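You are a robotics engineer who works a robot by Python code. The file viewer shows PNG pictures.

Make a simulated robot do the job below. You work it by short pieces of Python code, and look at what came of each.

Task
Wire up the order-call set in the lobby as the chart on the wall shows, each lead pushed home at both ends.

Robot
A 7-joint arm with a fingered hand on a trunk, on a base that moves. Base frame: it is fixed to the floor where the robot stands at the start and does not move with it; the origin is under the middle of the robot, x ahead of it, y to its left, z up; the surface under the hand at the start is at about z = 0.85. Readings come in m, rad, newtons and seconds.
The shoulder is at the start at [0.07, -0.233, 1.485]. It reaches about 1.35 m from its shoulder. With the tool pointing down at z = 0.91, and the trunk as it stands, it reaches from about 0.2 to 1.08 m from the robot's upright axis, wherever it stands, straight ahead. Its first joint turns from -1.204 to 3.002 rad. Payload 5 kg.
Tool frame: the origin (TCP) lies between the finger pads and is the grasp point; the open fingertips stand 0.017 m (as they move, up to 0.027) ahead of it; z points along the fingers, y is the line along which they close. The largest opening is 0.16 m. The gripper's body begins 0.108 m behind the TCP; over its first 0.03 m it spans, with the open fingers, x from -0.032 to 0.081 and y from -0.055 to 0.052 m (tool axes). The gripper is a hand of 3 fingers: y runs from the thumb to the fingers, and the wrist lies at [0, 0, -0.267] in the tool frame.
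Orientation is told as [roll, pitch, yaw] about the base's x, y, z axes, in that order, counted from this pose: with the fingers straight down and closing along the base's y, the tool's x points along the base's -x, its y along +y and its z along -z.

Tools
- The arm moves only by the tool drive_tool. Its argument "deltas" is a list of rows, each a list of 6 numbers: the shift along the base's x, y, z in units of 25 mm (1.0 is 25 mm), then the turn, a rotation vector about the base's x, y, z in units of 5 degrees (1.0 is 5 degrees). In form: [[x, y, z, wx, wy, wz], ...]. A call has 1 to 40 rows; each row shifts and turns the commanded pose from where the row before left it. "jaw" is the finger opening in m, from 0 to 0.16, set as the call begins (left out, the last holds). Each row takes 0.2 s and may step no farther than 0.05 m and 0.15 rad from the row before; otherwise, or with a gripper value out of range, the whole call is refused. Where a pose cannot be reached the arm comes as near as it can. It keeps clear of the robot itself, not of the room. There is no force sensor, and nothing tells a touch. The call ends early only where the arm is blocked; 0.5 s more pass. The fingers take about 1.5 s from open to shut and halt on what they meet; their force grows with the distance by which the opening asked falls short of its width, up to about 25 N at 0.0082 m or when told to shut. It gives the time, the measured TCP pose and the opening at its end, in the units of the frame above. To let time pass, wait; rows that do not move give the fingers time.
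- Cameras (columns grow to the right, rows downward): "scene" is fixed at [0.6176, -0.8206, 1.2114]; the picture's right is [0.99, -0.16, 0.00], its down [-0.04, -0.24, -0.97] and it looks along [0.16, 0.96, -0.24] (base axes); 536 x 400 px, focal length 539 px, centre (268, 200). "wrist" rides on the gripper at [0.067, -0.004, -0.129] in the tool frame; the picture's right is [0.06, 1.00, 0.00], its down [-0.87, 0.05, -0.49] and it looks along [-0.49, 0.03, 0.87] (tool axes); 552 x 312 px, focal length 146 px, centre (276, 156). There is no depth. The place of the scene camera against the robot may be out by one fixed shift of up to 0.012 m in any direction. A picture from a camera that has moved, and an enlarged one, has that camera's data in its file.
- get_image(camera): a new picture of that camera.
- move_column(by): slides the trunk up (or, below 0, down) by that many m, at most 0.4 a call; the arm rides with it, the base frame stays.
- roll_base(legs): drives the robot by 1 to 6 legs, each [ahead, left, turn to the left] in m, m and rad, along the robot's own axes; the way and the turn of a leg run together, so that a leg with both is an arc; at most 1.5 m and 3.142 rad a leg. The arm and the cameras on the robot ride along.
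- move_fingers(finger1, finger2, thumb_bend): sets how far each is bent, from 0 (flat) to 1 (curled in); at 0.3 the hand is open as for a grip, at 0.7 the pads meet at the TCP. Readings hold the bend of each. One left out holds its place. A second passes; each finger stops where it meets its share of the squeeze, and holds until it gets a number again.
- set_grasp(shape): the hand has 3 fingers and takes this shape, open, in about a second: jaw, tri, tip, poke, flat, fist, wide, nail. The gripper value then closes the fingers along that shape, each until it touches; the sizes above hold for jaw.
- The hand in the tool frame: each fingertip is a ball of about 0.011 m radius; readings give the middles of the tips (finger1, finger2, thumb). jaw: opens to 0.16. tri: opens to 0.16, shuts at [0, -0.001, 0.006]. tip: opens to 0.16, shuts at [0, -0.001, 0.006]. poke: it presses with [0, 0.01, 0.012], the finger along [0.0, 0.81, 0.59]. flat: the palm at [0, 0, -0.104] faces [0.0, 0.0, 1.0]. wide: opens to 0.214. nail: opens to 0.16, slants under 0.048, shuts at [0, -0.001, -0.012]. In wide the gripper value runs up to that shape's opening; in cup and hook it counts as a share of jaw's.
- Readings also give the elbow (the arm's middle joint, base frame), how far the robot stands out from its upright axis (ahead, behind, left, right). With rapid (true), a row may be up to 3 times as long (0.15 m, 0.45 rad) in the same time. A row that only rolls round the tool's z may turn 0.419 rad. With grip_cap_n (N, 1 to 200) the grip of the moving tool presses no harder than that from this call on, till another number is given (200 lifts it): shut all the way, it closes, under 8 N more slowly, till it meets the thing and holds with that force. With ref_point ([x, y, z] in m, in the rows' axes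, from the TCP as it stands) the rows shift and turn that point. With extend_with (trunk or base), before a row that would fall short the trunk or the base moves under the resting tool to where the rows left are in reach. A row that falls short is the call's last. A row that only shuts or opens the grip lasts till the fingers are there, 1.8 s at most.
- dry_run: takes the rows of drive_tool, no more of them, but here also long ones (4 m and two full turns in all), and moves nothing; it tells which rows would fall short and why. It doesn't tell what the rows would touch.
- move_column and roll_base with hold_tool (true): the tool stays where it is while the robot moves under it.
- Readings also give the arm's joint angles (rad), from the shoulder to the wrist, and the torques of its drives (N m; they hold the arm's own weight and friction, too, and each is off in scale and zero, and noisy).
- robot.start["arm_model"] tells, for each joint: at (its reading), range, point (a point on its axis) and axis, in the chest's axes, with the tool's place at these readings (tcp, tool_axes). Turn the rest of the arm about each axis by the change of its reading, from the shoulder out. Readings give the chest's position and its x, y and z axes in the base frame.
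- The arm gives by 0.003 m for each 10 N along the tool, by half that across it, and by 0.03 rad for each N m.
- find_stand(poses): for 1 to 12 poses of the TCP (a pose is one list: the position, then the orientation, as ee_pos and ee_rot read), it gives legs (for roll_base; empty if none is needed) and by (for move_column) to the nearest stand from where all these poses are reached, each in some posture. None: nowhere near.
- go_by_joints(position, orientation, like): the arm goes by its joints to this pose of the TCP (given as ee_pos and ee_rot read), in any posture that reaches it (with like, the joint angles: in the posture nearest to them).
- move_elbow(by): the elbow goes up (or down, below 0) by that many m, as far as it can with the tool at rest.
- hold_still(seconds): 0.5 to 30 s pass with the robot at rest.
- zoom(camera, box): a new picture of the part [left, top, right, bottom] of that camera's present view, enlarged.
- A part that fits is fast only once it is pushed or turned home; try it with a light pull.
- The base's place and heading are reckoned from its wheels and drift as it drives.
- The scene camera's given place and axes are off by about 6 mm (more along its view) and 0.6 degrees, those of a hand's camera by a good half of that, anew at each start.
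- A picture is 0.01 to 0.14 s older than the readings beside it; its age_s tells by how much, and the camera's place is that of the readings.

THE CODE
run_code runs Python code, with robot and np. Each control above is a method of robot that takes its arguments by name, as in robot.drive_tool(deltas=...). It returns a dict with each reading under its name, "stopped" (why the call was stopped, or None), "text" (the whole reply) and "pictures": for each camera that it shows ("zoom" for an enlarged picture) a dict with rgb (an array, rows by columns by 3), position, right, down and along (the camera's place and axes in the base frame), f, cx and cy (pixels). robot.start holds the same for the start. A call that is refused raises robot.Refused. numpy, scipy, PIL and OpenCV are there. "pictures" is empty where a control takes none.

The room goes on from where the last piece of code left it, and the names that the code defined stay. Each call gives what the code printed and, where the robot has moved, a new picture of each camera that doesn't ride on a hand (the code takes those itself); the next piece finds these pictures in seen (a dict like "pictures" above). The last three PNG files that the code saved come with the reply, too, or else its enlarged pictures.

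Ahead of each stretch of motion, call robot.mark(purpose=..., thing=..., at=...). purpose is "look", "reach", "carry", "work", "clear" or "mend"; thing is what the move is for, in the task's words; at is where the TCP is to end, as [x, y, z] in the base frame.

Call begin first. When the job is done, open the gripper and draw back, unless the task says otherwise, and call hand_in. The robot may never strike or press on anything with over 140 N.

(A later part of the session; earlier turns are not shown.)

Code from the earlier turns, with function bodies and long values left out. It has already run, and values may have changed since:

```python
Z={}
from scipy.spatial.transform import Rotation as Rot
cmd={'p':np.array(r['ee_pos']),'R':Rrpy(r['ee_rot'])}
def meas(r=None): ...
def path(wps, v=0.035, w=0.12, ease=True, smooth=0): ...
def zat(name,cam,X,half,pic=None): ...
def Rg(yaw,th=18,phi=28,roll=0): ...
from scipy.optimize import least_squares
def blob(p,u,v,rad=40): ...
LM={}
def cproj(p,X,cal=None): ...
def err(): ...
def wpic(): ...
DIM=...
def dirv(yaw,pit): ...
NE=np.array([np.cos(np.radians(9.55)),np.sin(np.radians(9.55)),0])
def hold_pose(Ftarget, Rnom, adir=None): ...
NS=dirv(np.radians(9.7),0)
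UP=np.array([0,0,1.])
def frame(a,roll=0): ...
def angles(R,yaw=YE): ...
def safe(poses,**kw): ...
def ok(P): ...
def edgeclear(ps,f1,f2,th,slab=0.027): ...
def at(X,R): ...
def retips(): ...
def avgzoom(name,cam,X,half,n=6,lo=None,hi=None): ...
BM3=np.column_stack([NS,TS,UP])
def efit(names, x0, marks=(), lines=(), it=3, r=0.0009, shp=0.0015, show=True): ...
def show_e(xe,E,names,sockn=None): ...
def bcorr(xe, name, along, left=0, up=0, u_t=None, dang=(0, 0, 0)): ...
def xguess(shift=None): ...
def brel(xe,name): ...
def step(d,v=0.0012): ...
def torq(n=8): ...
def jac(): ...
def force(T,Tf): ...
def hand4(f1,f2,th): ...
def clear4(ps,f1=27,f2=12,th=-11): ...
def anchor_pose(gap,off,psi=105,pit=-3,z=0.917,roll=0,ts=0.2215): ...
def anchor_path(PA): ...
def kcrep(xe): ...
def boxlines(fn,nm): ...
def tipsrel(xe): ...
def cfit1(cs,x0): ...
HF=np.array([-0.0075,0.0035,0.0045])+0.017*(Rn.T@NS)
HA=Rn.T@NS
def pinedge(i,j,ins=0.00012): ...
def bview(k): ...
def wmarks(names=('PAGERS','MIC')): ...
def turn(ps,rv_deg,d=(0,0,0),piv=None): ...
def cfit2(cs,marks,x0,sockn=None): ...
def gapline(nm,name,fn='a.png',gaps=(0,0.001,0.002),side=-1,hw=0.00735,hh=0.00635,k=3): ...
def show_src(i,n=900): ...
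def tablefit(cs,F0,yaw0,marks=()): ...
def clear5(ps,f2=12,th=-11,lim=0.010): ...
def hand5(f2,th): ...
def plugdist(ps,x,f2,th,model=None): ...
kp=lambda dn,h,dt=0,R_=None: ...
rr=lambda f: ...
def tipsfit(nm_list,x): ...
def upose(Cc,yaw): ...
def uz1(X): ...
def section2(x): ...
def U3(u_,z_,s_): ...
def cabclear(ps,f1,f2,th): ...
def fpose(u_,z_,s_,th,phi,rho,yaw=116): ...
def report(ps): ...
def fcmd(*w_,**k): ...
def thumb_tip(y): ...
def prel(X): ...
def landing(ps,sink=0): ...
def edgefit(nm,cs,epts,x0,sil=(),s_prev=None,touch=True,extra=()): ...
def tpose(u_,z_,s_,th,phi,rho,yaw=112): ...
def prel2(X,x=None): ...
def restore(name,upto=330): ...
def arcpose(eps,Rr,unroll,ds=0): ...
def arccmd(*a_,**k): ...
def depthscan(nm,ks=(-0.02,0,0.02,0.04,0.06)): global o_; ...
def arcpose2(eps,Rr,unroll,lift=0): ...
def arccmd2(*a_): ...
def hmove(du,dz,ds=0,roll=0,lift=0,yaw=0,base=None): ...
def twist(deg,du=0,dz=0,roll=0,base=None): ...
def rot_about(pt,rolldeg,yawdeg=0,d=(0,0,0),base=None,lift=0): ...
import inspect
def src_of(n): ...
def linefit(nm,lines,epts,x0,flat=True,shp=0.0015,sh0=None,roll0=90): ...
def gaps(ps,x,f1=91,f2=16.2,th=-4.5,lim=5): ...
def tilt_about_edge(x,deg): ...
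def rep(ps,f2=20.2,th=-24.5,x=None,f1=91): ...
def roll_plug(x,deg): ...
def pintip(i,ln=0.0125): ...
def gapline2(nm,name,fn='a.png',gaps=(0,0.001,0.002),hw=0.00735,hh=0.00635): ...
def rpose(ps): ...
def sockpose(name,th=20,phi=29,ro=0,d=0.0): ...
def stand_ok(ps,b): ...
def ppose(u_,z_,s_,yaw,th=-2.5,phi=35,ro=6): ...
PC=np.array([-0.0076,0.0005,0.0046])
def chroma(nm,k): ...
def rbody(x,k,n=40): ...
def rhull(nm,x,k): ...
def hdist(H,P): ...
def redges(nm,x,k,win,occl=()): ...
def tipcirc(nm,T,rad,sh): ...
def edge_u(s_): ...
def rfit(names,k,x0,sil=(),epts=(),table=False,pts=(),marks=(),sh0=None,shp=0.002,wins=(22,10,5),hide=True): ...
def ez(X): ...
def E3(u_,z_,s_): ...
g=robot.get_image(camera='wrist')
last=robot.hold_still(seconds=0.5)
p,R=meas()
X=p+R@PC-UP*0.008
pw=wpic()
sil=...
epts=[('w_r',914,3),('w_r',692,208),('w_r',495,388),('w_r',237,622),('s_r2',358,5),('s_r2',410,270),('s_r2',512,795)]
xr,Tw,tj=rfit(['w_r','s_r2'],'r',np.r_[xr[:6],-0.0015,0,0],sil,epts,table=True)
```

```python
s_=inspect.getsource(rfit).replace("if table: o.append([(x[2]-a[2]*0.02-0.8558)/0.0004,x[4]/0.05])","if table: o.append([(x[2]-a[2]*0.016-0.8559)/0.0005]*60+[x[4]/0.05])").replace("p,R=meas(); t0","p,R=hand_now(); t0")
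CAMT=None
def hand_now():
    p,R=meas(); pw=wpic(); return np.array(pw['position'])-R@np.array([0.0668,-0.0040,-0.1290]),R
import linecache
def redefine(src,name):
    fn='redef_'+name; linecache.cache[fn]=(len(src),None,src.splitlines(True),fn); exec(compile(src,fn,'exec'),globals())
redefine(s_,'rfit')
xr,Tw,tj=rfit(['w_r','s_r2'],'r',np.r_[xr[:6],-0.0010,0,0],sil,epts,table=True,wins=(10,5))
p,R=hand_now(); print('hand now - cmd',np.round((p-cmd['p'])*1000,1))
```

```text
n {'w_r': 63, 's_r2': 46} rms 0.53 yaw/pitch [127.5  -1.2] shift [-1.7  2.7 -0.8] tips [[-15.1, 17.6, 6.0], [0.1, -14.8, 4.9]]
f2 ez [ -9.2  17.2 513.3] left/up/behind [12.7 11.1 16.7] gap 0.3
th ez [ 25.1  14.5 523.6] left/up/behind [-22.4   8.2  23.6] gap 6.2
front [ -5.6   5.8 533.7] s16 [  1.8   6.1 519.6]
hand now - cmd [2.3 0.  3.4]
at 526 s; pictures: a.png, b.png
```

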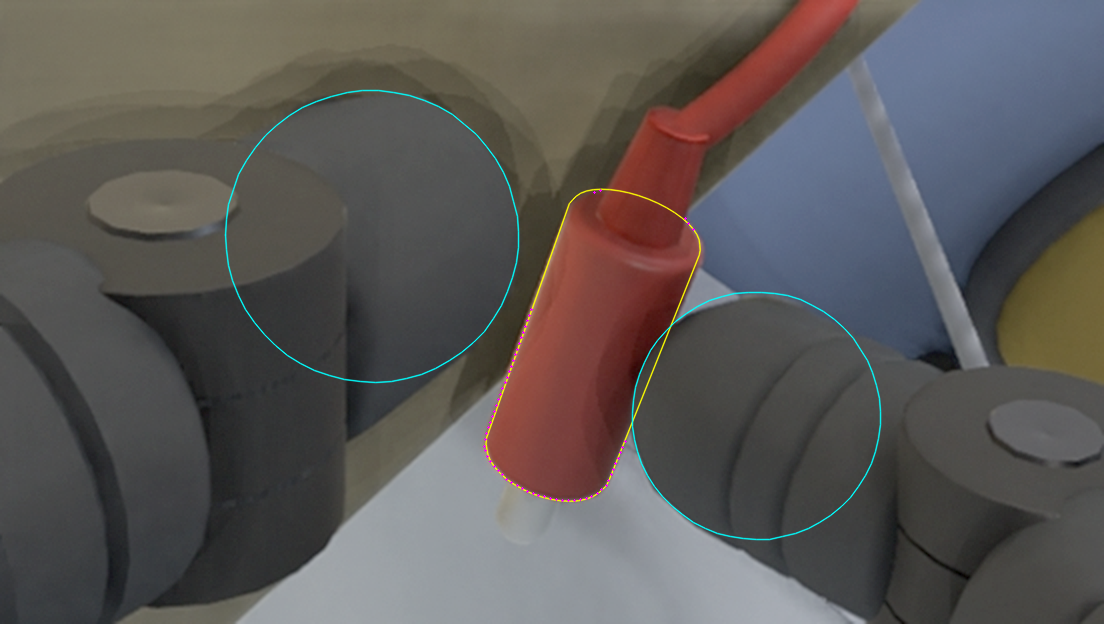

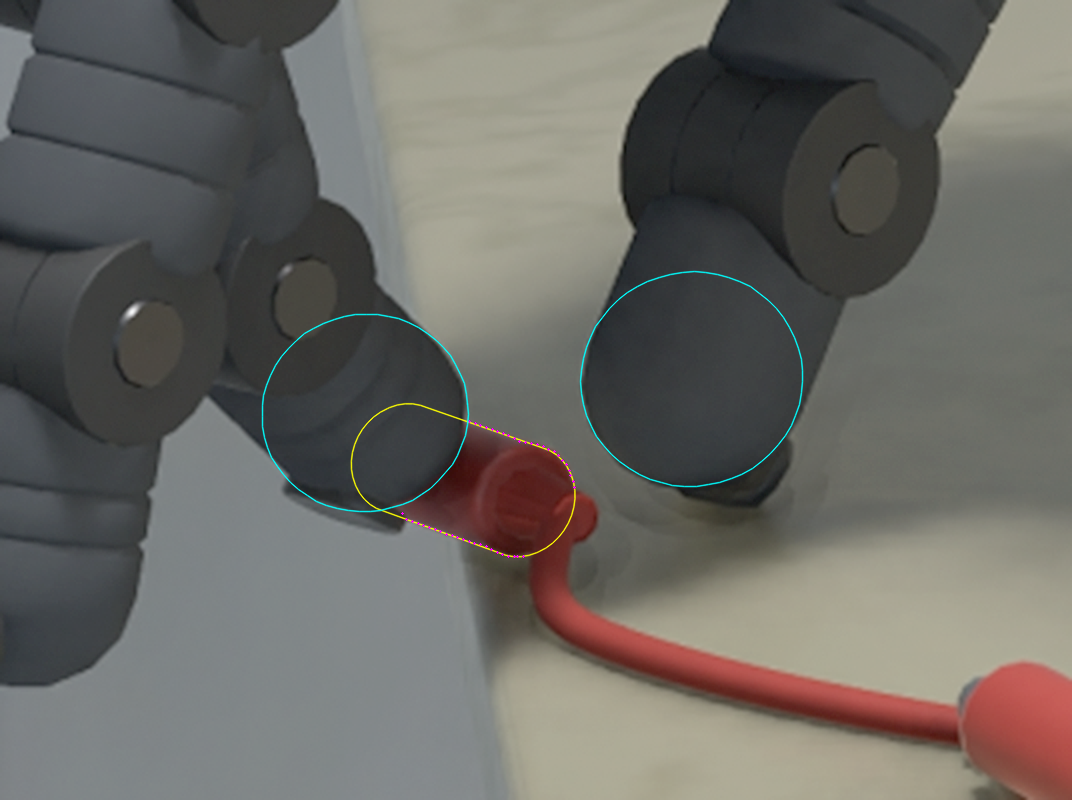

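```python
FF=np.array([-0.015,0.0177,0.0062]); TT=np.array([0,-0.0172,0.005]); dv=np.array([-0.0007,0.0030,0.0002])
def rrel(X,x): a=dirv(x[3],x[4]); n,u=frame(a,0); d=X-x[:3]; return np.round(np.array([d@n,d@u,-d@a])*1000,1)
def eclear(ps,f1,f2,th,s_,lim=8): return {k:float(v) for k,v in edgeclear((ps[0]-NE*edge_u(s_)/1000,ps[1]),f1,f2,th).items() if v<lim}
def arcpose(x,elev,dist,sb,yaw,th,phi,zth):
    a=dirv(x[3],0); n=np.cross(UP,a); F=x[:3]-dirv(x[3],x[4])*sb/1000+(n*np.cos(np.radians(elev))+UP*np.sin(np.radians(elev)))*dist/1000
    ro=least_squares(lambda r:[(F+Rg(yaw,th,phi,r[0])@(TT-FF))[2]-0.8498-zth/1000],[-10.]).x[0]; R_=Rg(yaw,th,phi,ro); return (F-R_@FF,R_),ro
AR=[]
for f in (0.08,0.2,0.35,0.5,0.65,0.8,0.92,1.0):
    ps,ro=arcpose(xr,41-61*f,17.3,16.7+1.6*f,106+21*f,-2.5+21*f,35-4*f,16.5-2.0*f); AR.append(ps)
    print(f,round(ro,1),'f2',rrel(ps[0]+ps[1]@FF,xr),ez(ps[0]+ps[1]@FF),'th',rrel(ps[0]+ps[1]@TT,xr),eclear(ps,91,17.7,-17.2,515))
PP=[(q[0]-dv,q[1]) for q in AR]; print(np.round((PP[0][0]-cmd['p'])*1000,1),ok(PP))
```

```text
0.08 1.7 f2 [14.  10.2 17. ] [-10.1  16.4 512.3] th [-23.6  10.1  22.6] {'th1': 4.7, 'thN': 1.7, 'f2N': 5.9}
0.2 -0.3 f2 [15.2  8.3 17.2] [-11.2  14.5 511.6] th [-22.6   9.8  21.5] {'th1': 4.5, 'thN': 1.7, 'f2a': 7.9, 'f2N': 6.0}
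0.35 -3.1 f2 [16.3  5.8 17.4] [-12.1  12.  510.9] th [-21.4   9.6  20.1] {'th1': 4.2, 'thN': 1.9, 'f2a': 6.6, 'f2N': 6.2}
0.5 -6.3 f2 [17.   3.2 17.6] [-12.6   9.3 510.3] th [-20.5   9.3  18.7] {'th1': 3.9, 'thN': 2.2, 'f2a': 5.2, 'f2N': 6.2}
0.65 -9.7 f2 [17.3  0.4 17.7] [-12.7   6.6 510. ] th [-19.7   9.   17.3] {'th1': 3.6, 'thN': 2.5, 'f2a': 3.9, 'f2N': 5.7}
0.8 -13.2 f2 [17.1 -2.3 17.9] [-12.5   3.8 509.8] th [-19.2   8.8  16. ] {'th1': 3.3, 'thN': 3.0, 'f2a': 2.6, 'f2N': 5.1}
0.92 -16.1 f2 [16.7 -4.5 18.1] [-12.    1.7 509.9] th [-18.9   8.5  14.9] {'th1': 3.1, 'thN': 3.5, 'f2a': 1.6, 'f2N': 4.4}
1.0 -18.0 f2 [16.3 -5.9 18.2] [-11.6   0.3 510. ] th [-18.7   8.4  14.3] {'th1': 2.9, 'thN': 3.8, 'f1a': 7.8, 'f1b': 7.8, 'f2a': 1.0, 'f2N': 3.8}
[ 0.2 -1.1  3.4] OK
at 526 s; pictures: scene
```

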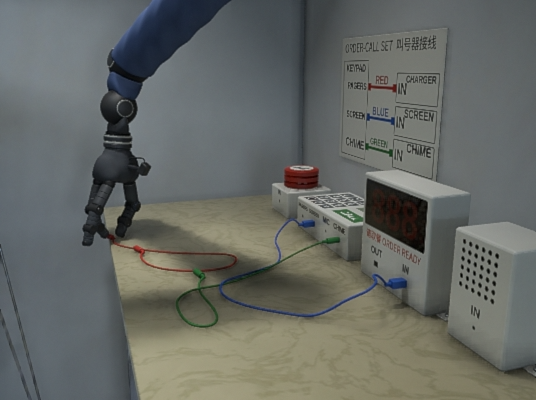

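```python
AR=[arcpose(xr,41-61*f,17.3+0.5*f,16.7+1.6*f,106+21*min(1,f/0.92),-2.5+21*min(1,f/0.92),35-4*f,16.7-1.8*f)[0] for f in (0.04,0.12,0.22,0.34,0.46,0.58,0.70,0.80,0.88,0.92)]
PP=[(q[0]-dv,q[1]) for q in AR]
robot.mark(purpose='reach',thing='red lead, first plug',at=[float(v) for v in PP[-1][0]])
r=safe(PP); retips(); print(last['joint angles'],last['trunk travel left (down, up)'])
X=xr[:3]-dirv(xr[3],0)*0.012
zat('w_r','wrist',X-xr[6:9],44); avgzoom('s_r2','scene',X,26,n=2)
```

```text
err mm [0.  0.8 0.9] deg [ 0.04 -0.18  0.31]
tips [[15.8, 90.6, 6.3], [-14.8, 17.7, 6.7], [0.1, -18.3, 3.6]]
[1.323, 0.265, -2.129, 2.203, -0.675, -0.665, -1.218] [-0.876, 0.064]
at 529 s; pictures: scene, w_r.png, s_r2.png
```

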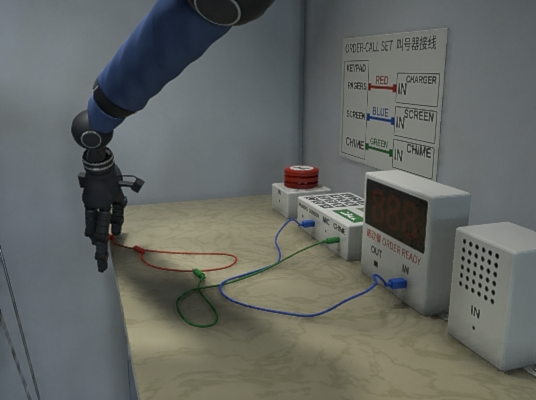

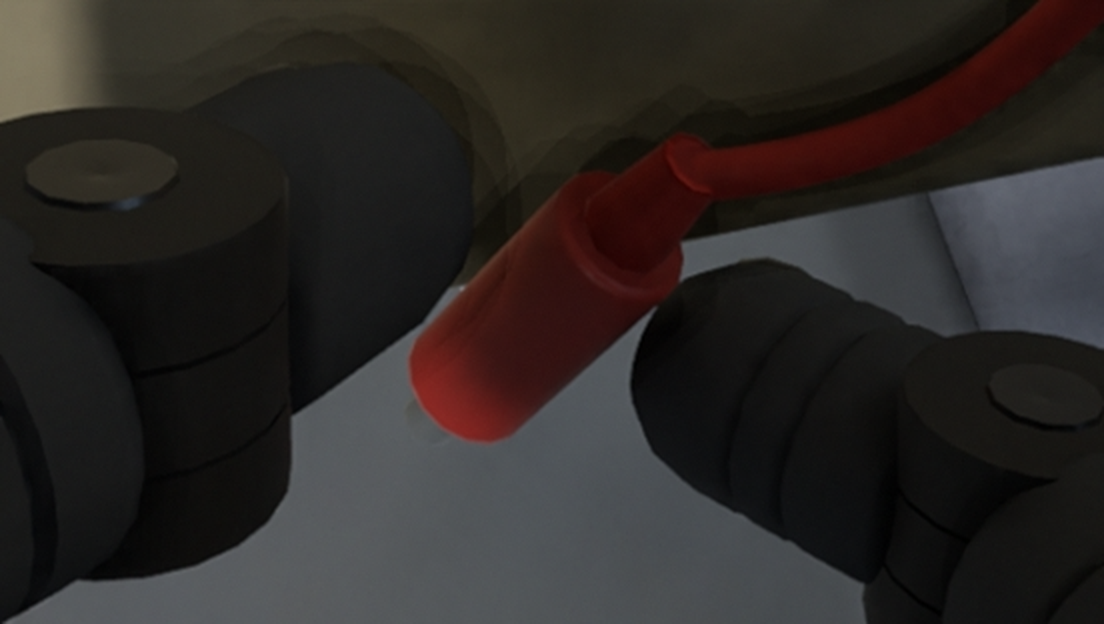

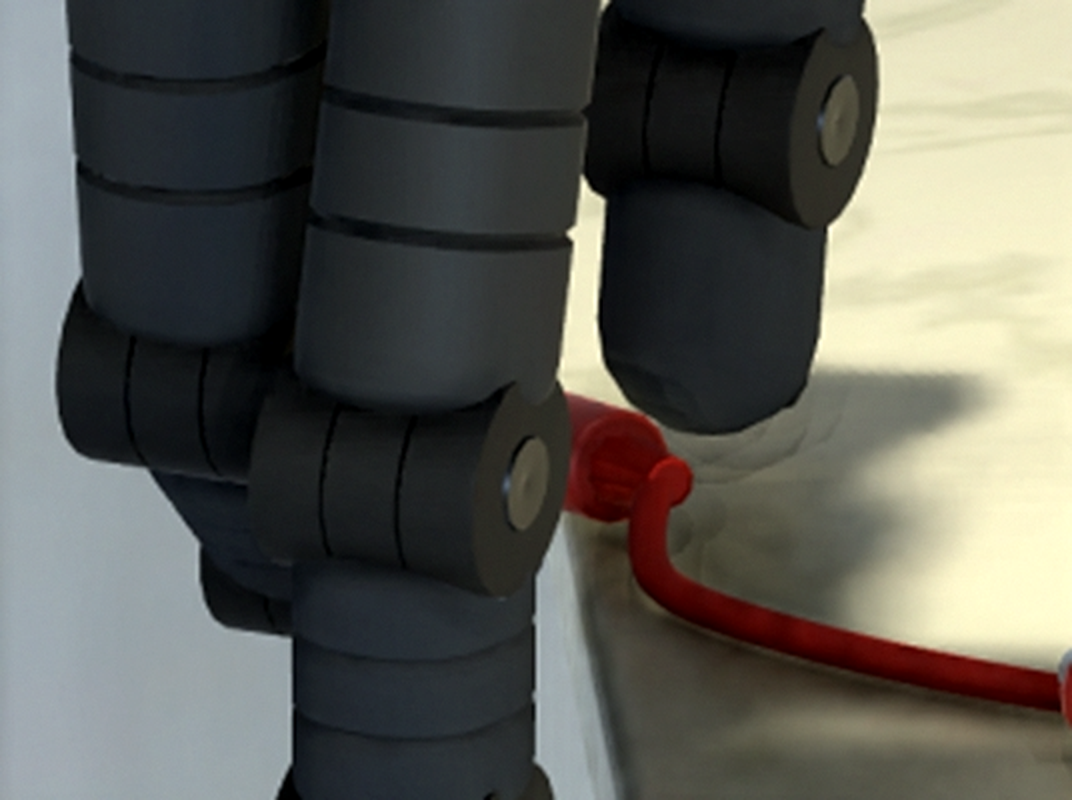

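```python
sil=[('w_r',2,u,v) for u,v in[(362,64),(425,93),(465,148),(474,212),(465,262)]]+[('w_r',1,u,v) for u,v in[(738,262),(686,279),(631,378),(645,436)]]+[('s_r2',2,u,v) for u,v in[(599,315),(607,368),(645,414),(705,435),(760,424)]]
epts=[('w_r',1100,158),('w_r',930,193),('w_r',685,241),('w_r',455,287),('s_r2',580,590),('s_r2',620,795)]
xr2,Tw,tj=rfit(['w_r','s_r2'],'r',xr,sil,epts,table=True,wins=(16,8,5))
```

```text
n {'w_r': 102, 's_r2': 27} rms 0.44 yaw/pitch [127.5  -2.8] shift [-1.1  3.1 -0.2] tips [[-15.2, 18.3, 5.8], [0.2, -17.3, 3.6]]
f2 ez [-12.8   0.9 508.7] left/up/behind [17.3 -5.4 19.1] gap 1.6
th ez [ 16.9  15.6 529.2] left/up/behind [-18.4   9.5  15.5] gap 3.1
front [ -6.4   5.4 533.8] s16 [  1.    6.1 519.7]
at 529 s; pictures: a.png, b.png
```

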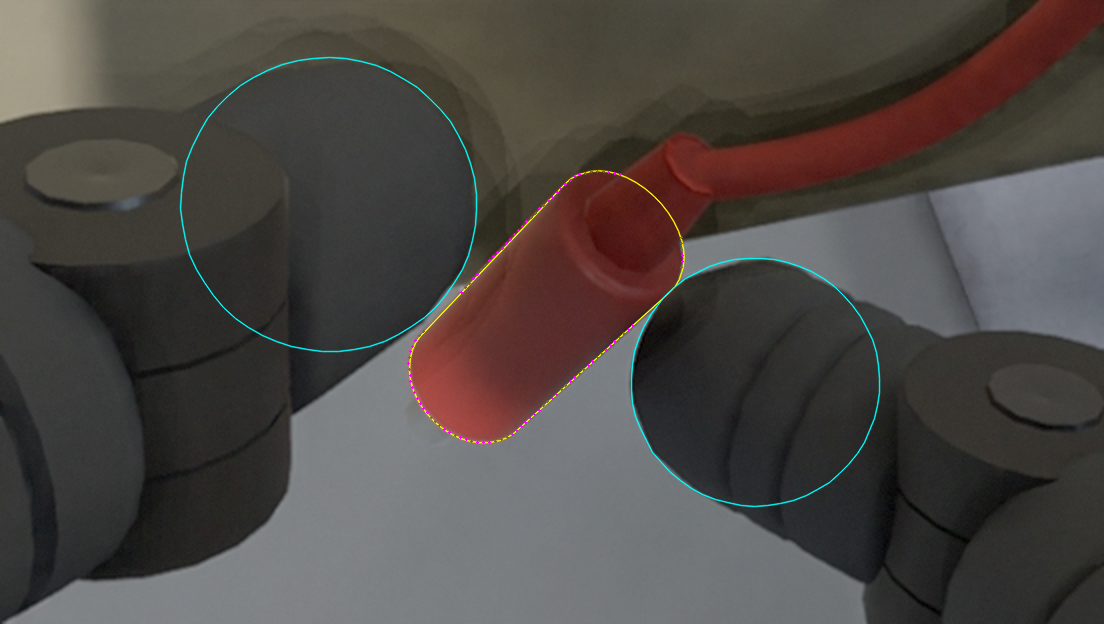

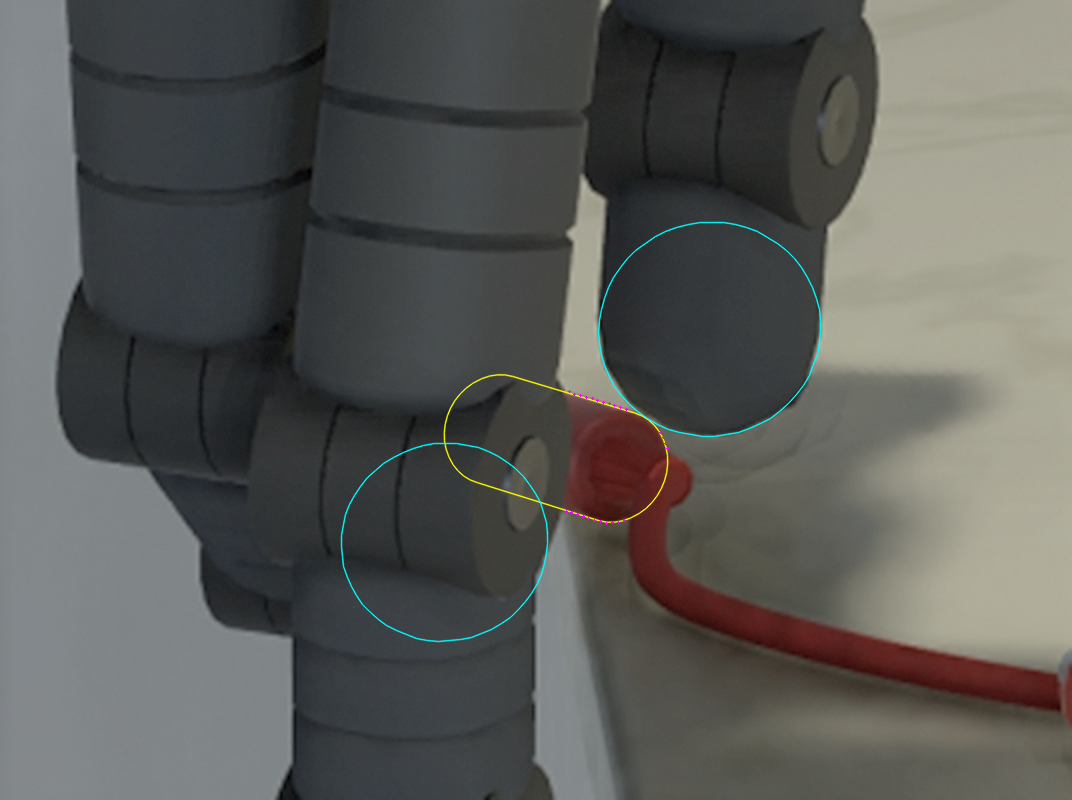

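```python
xr=xr2; FF,TT=tj[0],tj[1]; a=dirv(xr[3],0); nL=np.cross(UP,a)
Pq=rot_about(TT,-3.8); Pq=(Pq[0]+nL*0.0012-UP*0.0002,Pq[1])
r=safe(path([Pq],v=0.001,w=0.03))
last=robot.move_fingers(finger2=0.68,thumb_bend=0.70); t_=retips()
last=robot.move_fingers(finger2=0.695,thumb_bend=0.718); t_=retips(); print(np.round(err()*1000,1))
zat('w_r','wrist',X-xr[6:9],44); avgzoom('s_r2','scene',X,26,n=2)
```

```text
err mm [-0.  -1.1  0.7] deg [0.05 0.17 0.32]
tips [[15.8, 90.7, 6.2], [-14.8, 14.9, 6.7], [0.1, -12.4, 5.6]]
tips [[15.8, 90.7, 6.2], [-14.8, 13.9, 5.7], [0.0, -12.2, 4.6]]
[-0.8  1.4  0.8]
at 532 s; pictures: scene, w_r.png, s_r2.png
```

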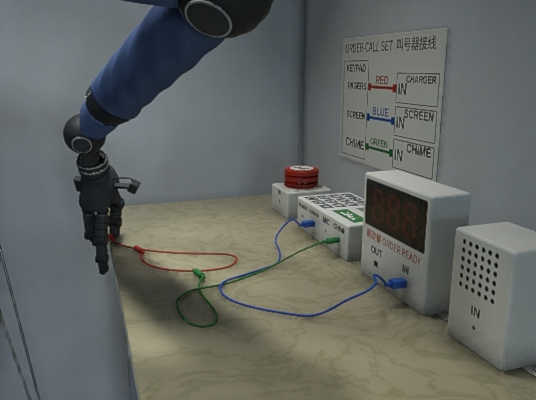

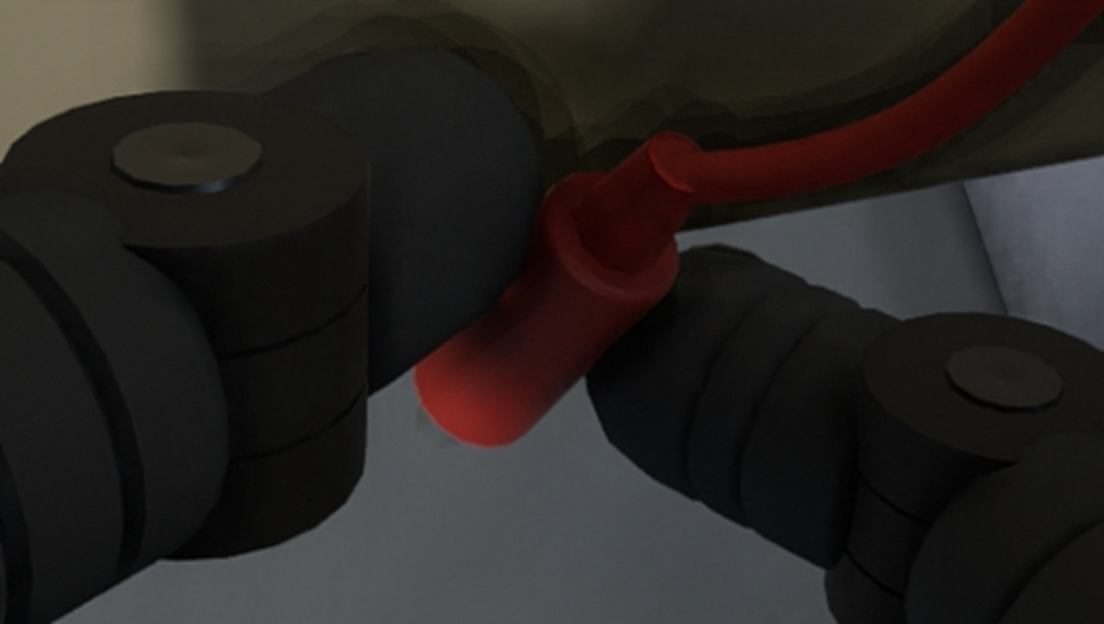

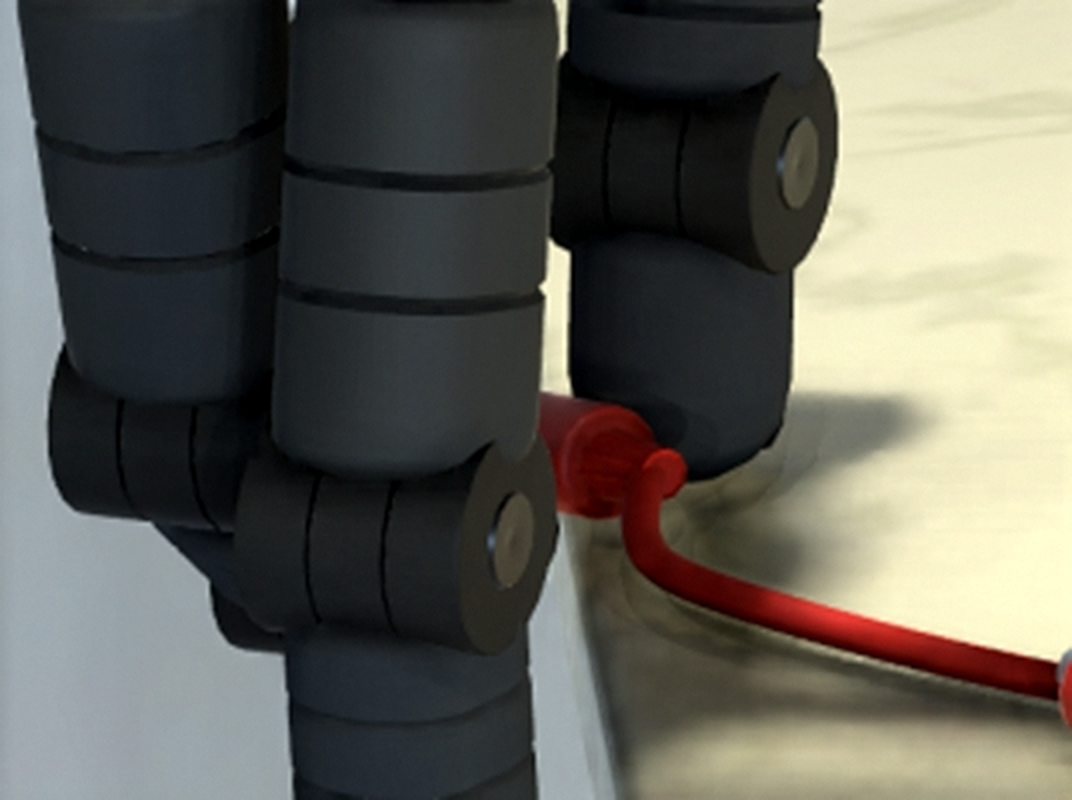

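```python
sil=[('w_r',2,u,v) for u,v in[(432,49),(494,78),(532,132),(542,185)]]+[('w_r',1,u,v) for u,v in[(588,378),(604,428)]]+[('s_r2',2,u,v) for u,v in[(569,360),(792,360),(785,420),(720,477)]]
epts=[('w_r',1100,157),('w_r',962,183),('w_r',680,235),('s_r2',580,590),('s_r2',620,795)]
xr2,Tw,tj=rfit(['w_r','s_r2'],'r',xr,sil,epts,table=False,wins=(16,8,5),shp=0.0007)
def sethand_r(x):
    global HF,HA
    p,R=hand_now(); HF=R.T@(x[:3]-x[6:9]-p); HA=R.T@dirv(x[3],x[4]); print('HF',(HF*1000).round(1),'HA',HA.round(3))
sethand_r(xr2)
for ro in(6,10):
  for al in(-10,0,9.5):
    ps=hold_pose(LM['PAGERS']+NS*(al-9.5)/1000,Rg(9.7,22,31,ro)); print(ro,al,angles(ps[1],9.7).round(1),clear4(ps,91,14,-12))
```

```text
n {'w_r': 50, 's_r2': 13} rms 0.45 yaw/pitch [130.   -4.4] shift [-2.5  2.5  0. ] tips [[-14.9, 14.7, 5.4], [-0.2, -11.6, 5.0]]
f2 ez [-11.    0.5 510.7] left/up/behind [12.5 -6.3 16.9] gap -2.5
th ez [ 13.4  11.9 524.6] left/up/behind [-15.4   5.   18. ] gap -1.4
front [ -8.8   5.5 532. ] s16 [ -0.8   6.7 518.2]
HF [-22.9  -5.   10.6] HA [-0.828 -0.422  0.369]
6 -10 [21.6 27.   4.5] {'top': (3.8, 'f1N')}
6 0 [21.6 27.   4.5] {'top': (3.8, 'f1N')}
6 9.5 [21.6 27.   4.5] {'keypad:th1': 7.3, 'keypad:thN': 5.3, 'keypad:f2N': 5.8, 'keypad:thK2': 8.0, 'keypad:f2a': 6.6, 'keypad:thK1': 4.9, 'top': (3.8, 'f1N')}
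10 -10 [21.6 27.   8.5] {'top': (9.4, 'f1N')}
10 0 [21.6 27.   8.5] {'top': (9.4, 'f1N')}
10 9.5 [21.6 27.   8.5] {'keypad:th1': 7.3, 'keypad:thN': 5.3, 'keypad:f2N': 5.8, 'keypad:thK2': 5.0, 'keypad:f2a': 6.6, 'keypad:thK1': 4.9, 'keypad:th2': 7.8, 'top': (9.4, 'f1N')}
at 532 s; pictures: a.png, b.png
```

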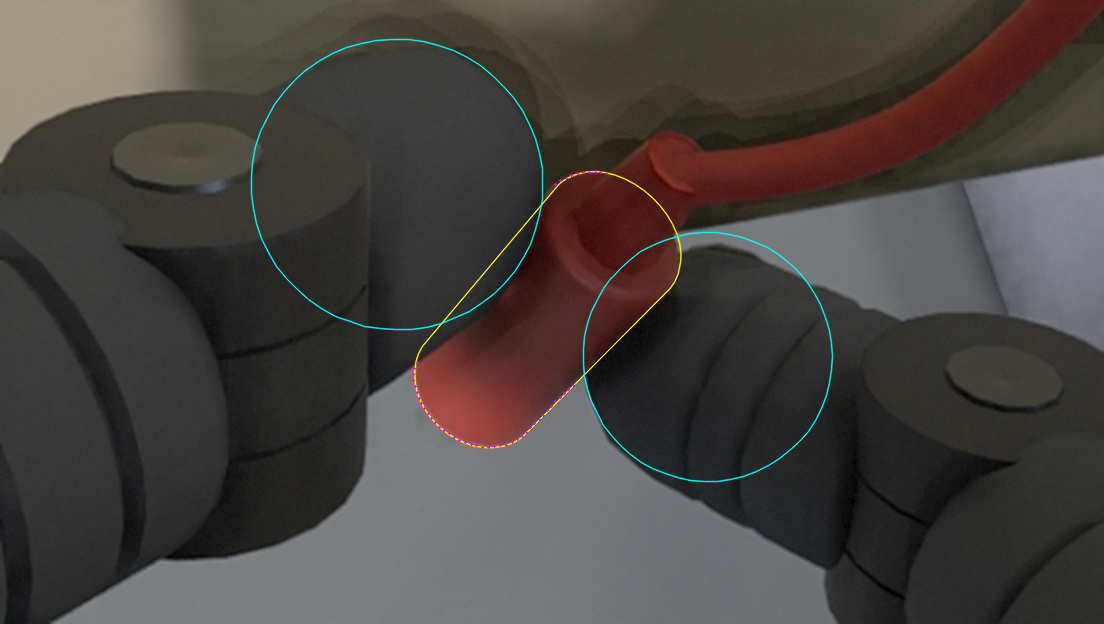

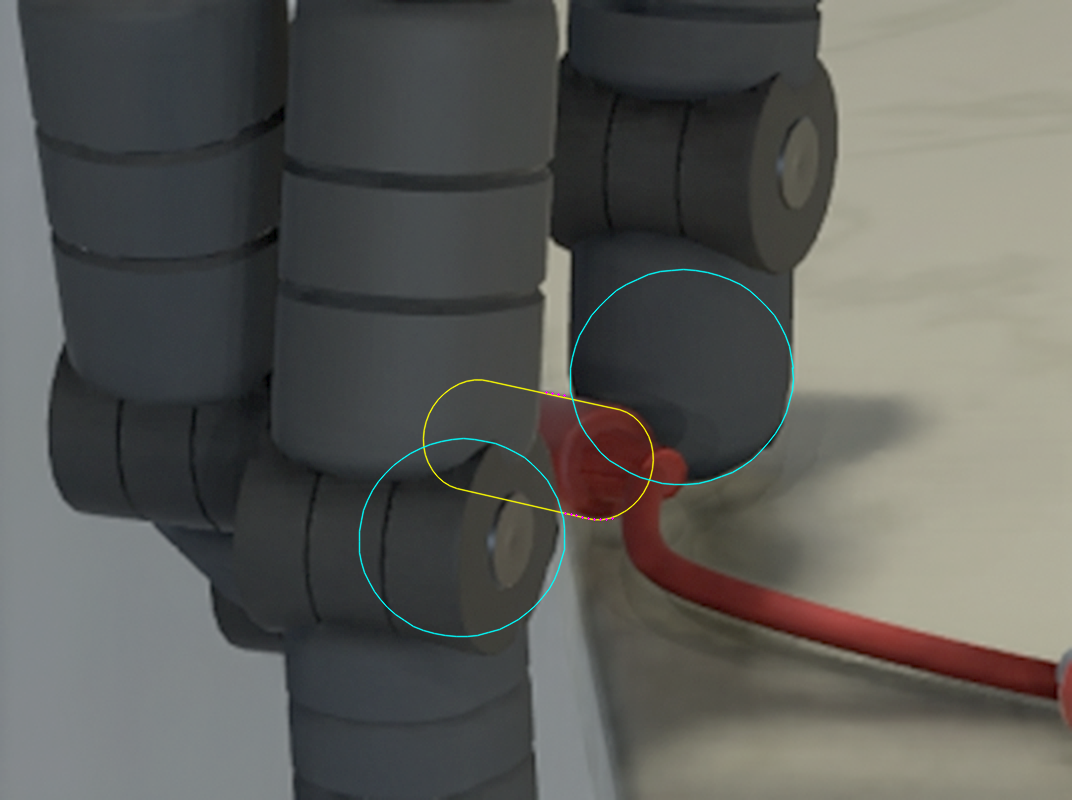

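```python
PCN=(tj[0]+tj[1])/2; S=LM['PAGERS']; dv=np.array([-0.0015,0.002,0.0])
X0=cmd['p']+cmd['R']@PCN; Rs=cmd['R'].copy(); Rn=Rg(9.7,22,31,10)
PB=hold_pose(S-NS*0.0215-dv,Rn); PA=hold_pose(S-NS*0.055+UP*0.014-dv,Rn)
W=[at(X0-NE*0.003+UP*0.012,Rs),at(X0-NE*0.003+UP*0.05,Rs),at([0.53,0.385,0.955],Rg(95,20,28,-6)),at([0.70,0.37,0.955],Rg(38,21,27,7)),PA,PB]
PP=[at(X0-NE*0.0008+UP*0.002,Rs)]+path(W,v=0.02,w=0.095,smooth=0.8); print(len(PP),ok(PP),[clear4(q,91,14,-12) for q in PP[-4:]])
robot.mark(purpose='carry',thing='red lead plug to keypad PAGERS',at=[float(v) for v in PB[0]])
r=safe(PP); retips(); print(last['joint angles'])
p,R=meas(); X=p+R@(HF+HA*0.002)
avgzoom('w_r','wrist',X,44,n=2); avgzoom('s_r2','scene',X,22,n=3)
```

```text
32 OK [{'top': (25.0, 'f1N')}, {'top': (17.1, 'f1N')}, {'top': (11.9, 'f1N')}, {'top': (9.4, 'f1N')}]
err mm [-0.6 -0.8  1. ] deg [-0.56 -0.62  0.15]
tips [[14.7, 90.5, 6.1], [-15.8, 13.7, 5.6], [-1.0, -12.5, 3.5]]
[1.346, 0.272, -1.841, 1.67, -0.963, -0.555, 0.651]
at 539 s; pictures: scene, w_r.png, s_r2.png
```

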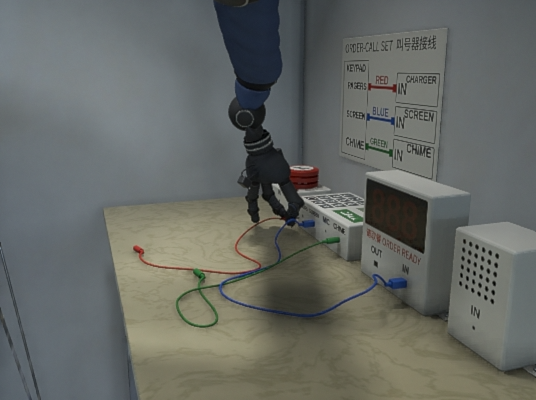

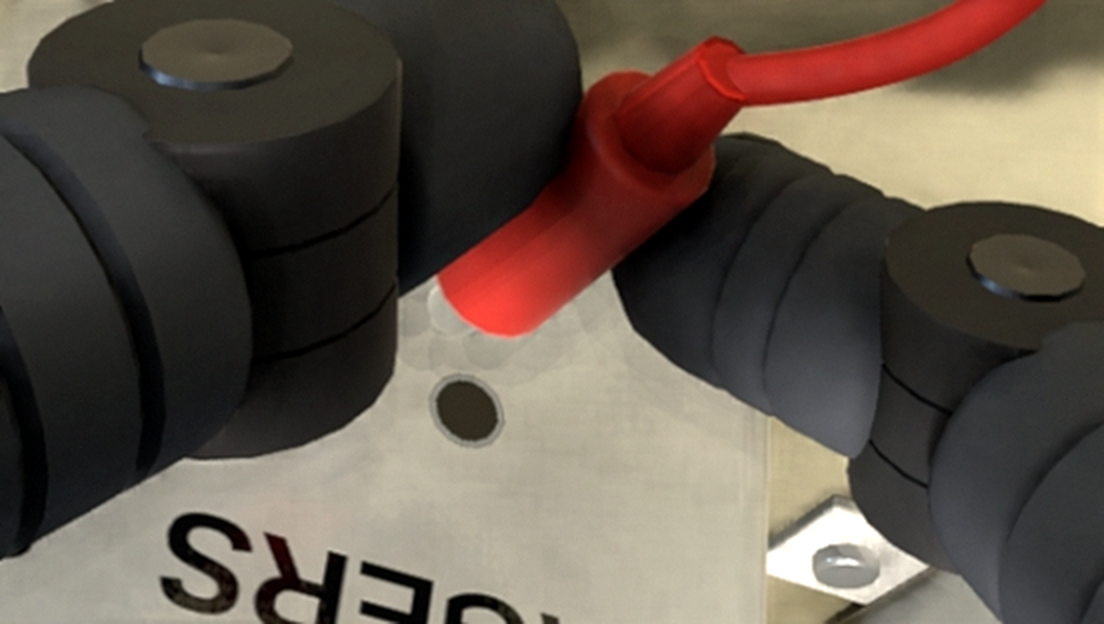

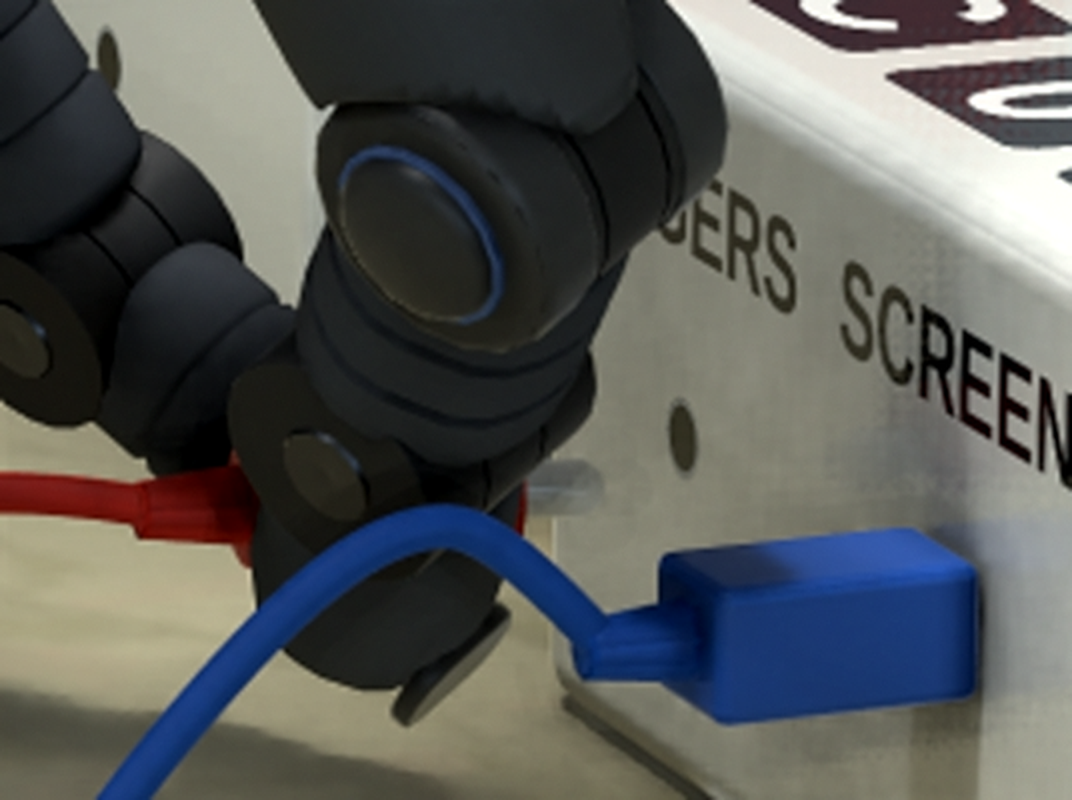

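```python
print(cproj(Z['s_r2'],S),cproj(Z['w_r'],S))
def guess_r(sh):
    p,R=hand_now(); a=R@HA; return np.r_[p+sh+R@HF,np.arctan2(a[1],a[0]),np.arcsin(a[2]),0,sh]
def rstate(x,name,k):
    a=dirv(x[3],x[4]); t=x[:3]+a*DIM[k]['pin']; print('tip rel',np.round((t-LM[name])@BM3*1000,2),'front',np.round((x[:3]-LM[name])@BM3*1000,2),'yaw err %.1f pitch %.1f'%(np.degrees(x[3])-9.7,np.degrees(x[4]))); return (t-LM[name])@BM3*1000
uvw=blob(Z['w_r'],466,411,45); uvs=blob(Z['s_r2'],682,436,50); print(uvw,uvs)
sh=np.zeros(3); sh=least_squares(lambda d:np.r_[cproj(Z['w_r'],S-d)-uvw,d/0.003],sh,x_scale=1e-3).x; print(sh)
sil=[('w_r',2,u,v) for u,v in[(558,10),(578,55),(581,90)]]+[('w_r',1,u,v) for u,v in[(614,280),(630,322)]]+[('s_r2',2,u,v) for u,v in[(253,585),(285,650),(335,682),(390,689)]]
pts=[('s_r2',0.00675,577,487),('s_r2',-0.0353,138,509),('w_r',-0.0353,724,68)]
xr,Tw,tj=rfit(['w_r','s_r2'],'r',guess_r(sh),sil,pts=pts,marks=[('w_r',S,*uvw)],wins=(20,10,5),shp=0.003); rstate(xr,'PAGERS','r')
```

```text
[683.0291 438.751 ] [461.7489 399.3381]
(np.float64(466.9246237338182), np.float64(410.8477711098656)) (np.float64(682.7969155797168), np.float64(438.17313223116577))
[-0.0001 -0.0008 -0.0009]
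n {'w_r': 49, 's_r2': 11} rms 0.92 yaw/pitch [ 5.6 -0.9] shift [-1.  -1.4 -0.3] tips [[-15.8, 14.4, 5.7], [-0.2, -10.9, 3.1]]
f2 ez [393.4  35.2 447.5] left/up/behind [14.4  0.5 16.7] gap -2.1
th ez [390.2  32.6 417.9] left/up/behind [-15.3  -2.1  17.6] gap -2.1
front [408.9  34.4 432. ] s16 [393.   34.7 433.1]
tip rel [-11.2   -8.05  -1.29] front [-20.68  -7.38  -1.14] yaw err -4.1 pitch -0.9
at 539 s; pictures: a.png, b.png
```

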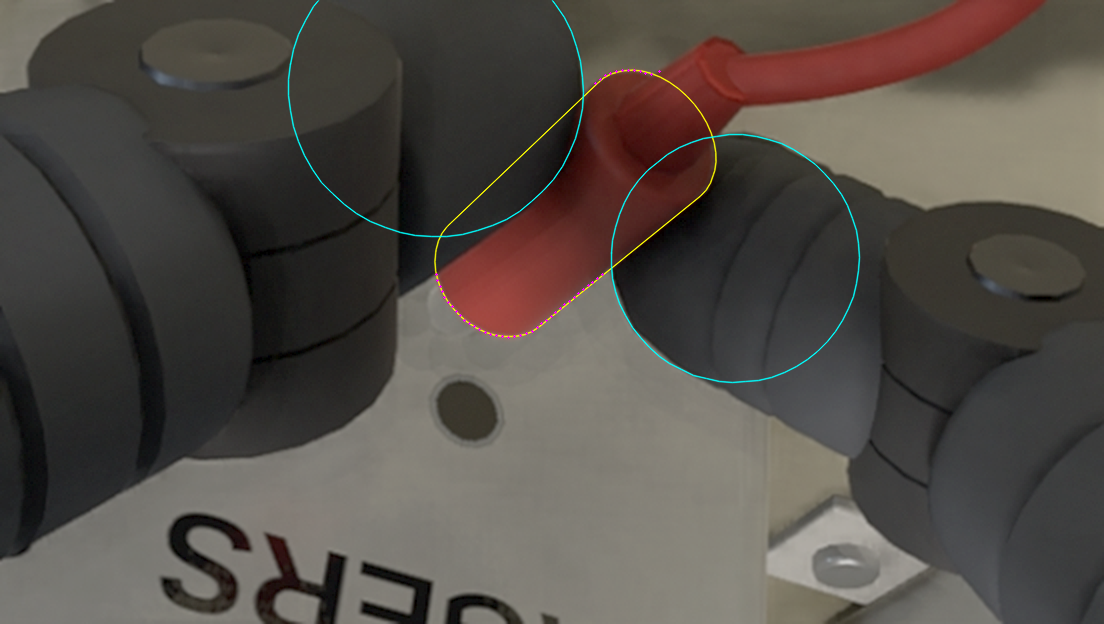

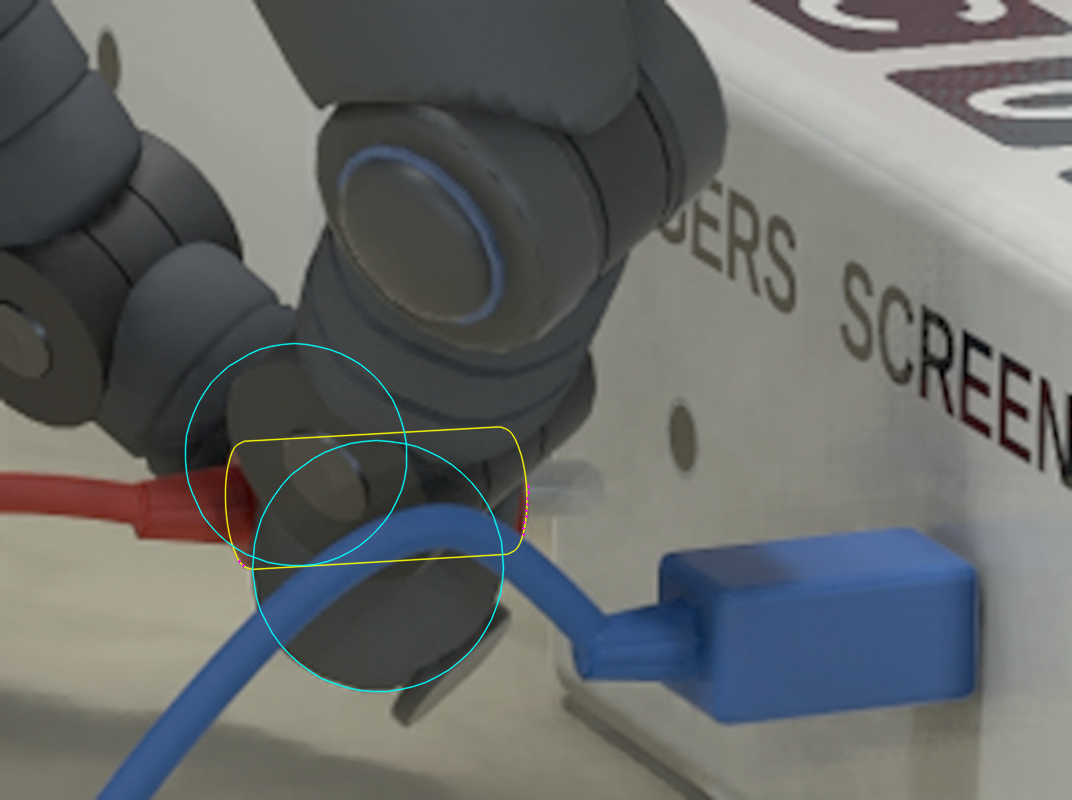

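```python
def rcorr(x,name,k,along,left=0,up=0,pitch=0,yaw=0):
    a=dirv(x[3],x[4]); at_=dirv(np.radians(9.7+yaw),np.radians(pitch)); dR=Rot.from_rotvec(np.cross(a,at_)).as_matrix()
    tip=x[:3]+a*DIM[k]['pin']; ph=hand_now()[0]+x[6:9]; new=LM[name]+BM3@np.array([along,left,up])/1000+dR@(ph-tip)
    return (cmd['p']+new-ph,dR@cmd['R'])
sethand_r(xr)
P=rcorr(xr,'PAGERS','r',-3.2,pitch=0.5); print(angles(P[1],9.7).round(1),np.round((P[0]-cmd['p'])@BM3*1000,1))
r=safe(path([P],v=0.003,w=0.03)); retips(); Tfree=torq()
p,R=meas(); X=p+R@(HF+HA*0.000)
avgzoom('w_r','wrist',X,40,n=3); avgzoom('s_r2','scene',X-NS*0.005,20,n=4)
```

```text
HF [-22.   -6.2  10.3] HA [-0.786 -0.486  0.381]
[22.4 31.6 10.2] [8.4 5.6 0.4]
err mm [ 0.8 -1.4  0.3] deg [-0.46 -0.35 -0.08]
tips [[14.9, 90.4, 6.2], [-15.7, 13.7, 5.7], [-0.8, -12.4, 3.5]]
at 541 s; pictures: scene, w_r.png, s_r2.png
```

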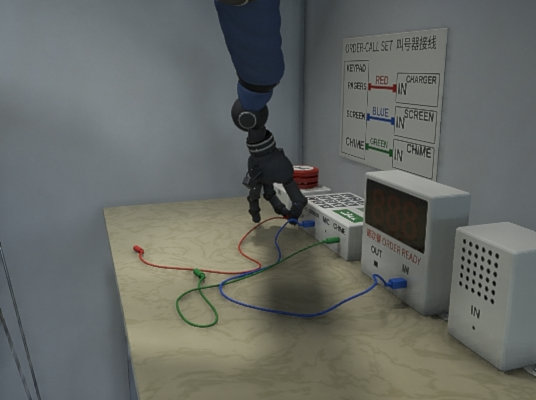

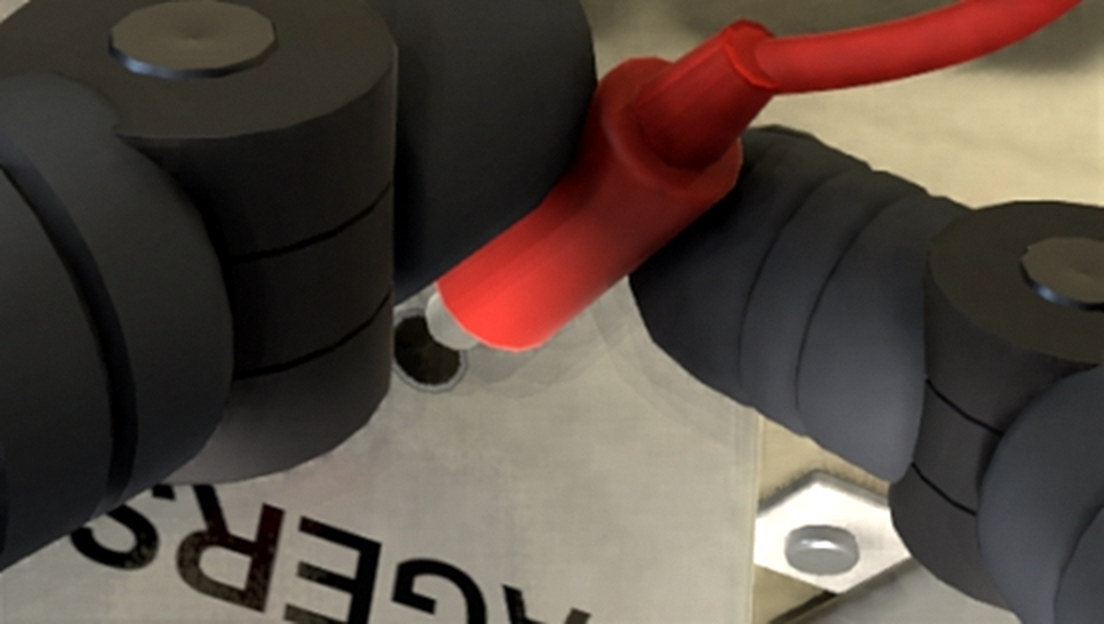

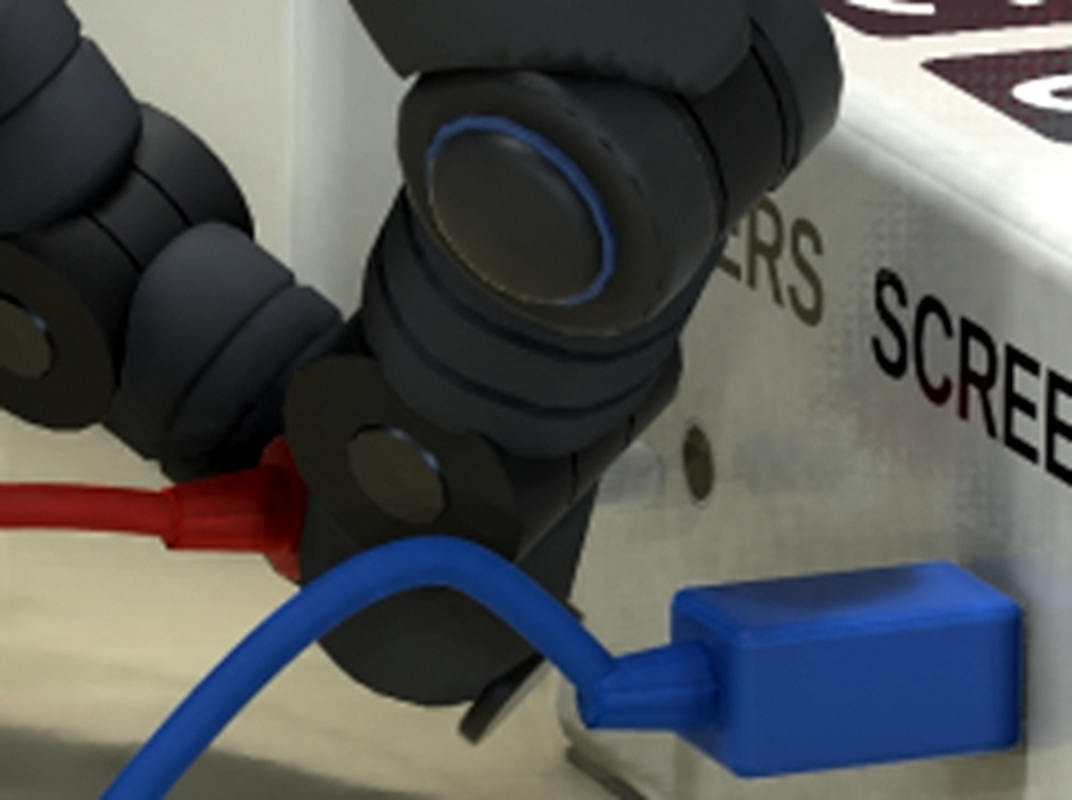

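```python
avgzoom('w_p','wrist',S-xr[6:9]-NS*0.004,13,n=6); avgzoom('s_p','scene',S-NS*0.004,8,n=10,lo=40,hi=150)
```

```text
at 541 s; pictures: w_p.png, s_p.png
```

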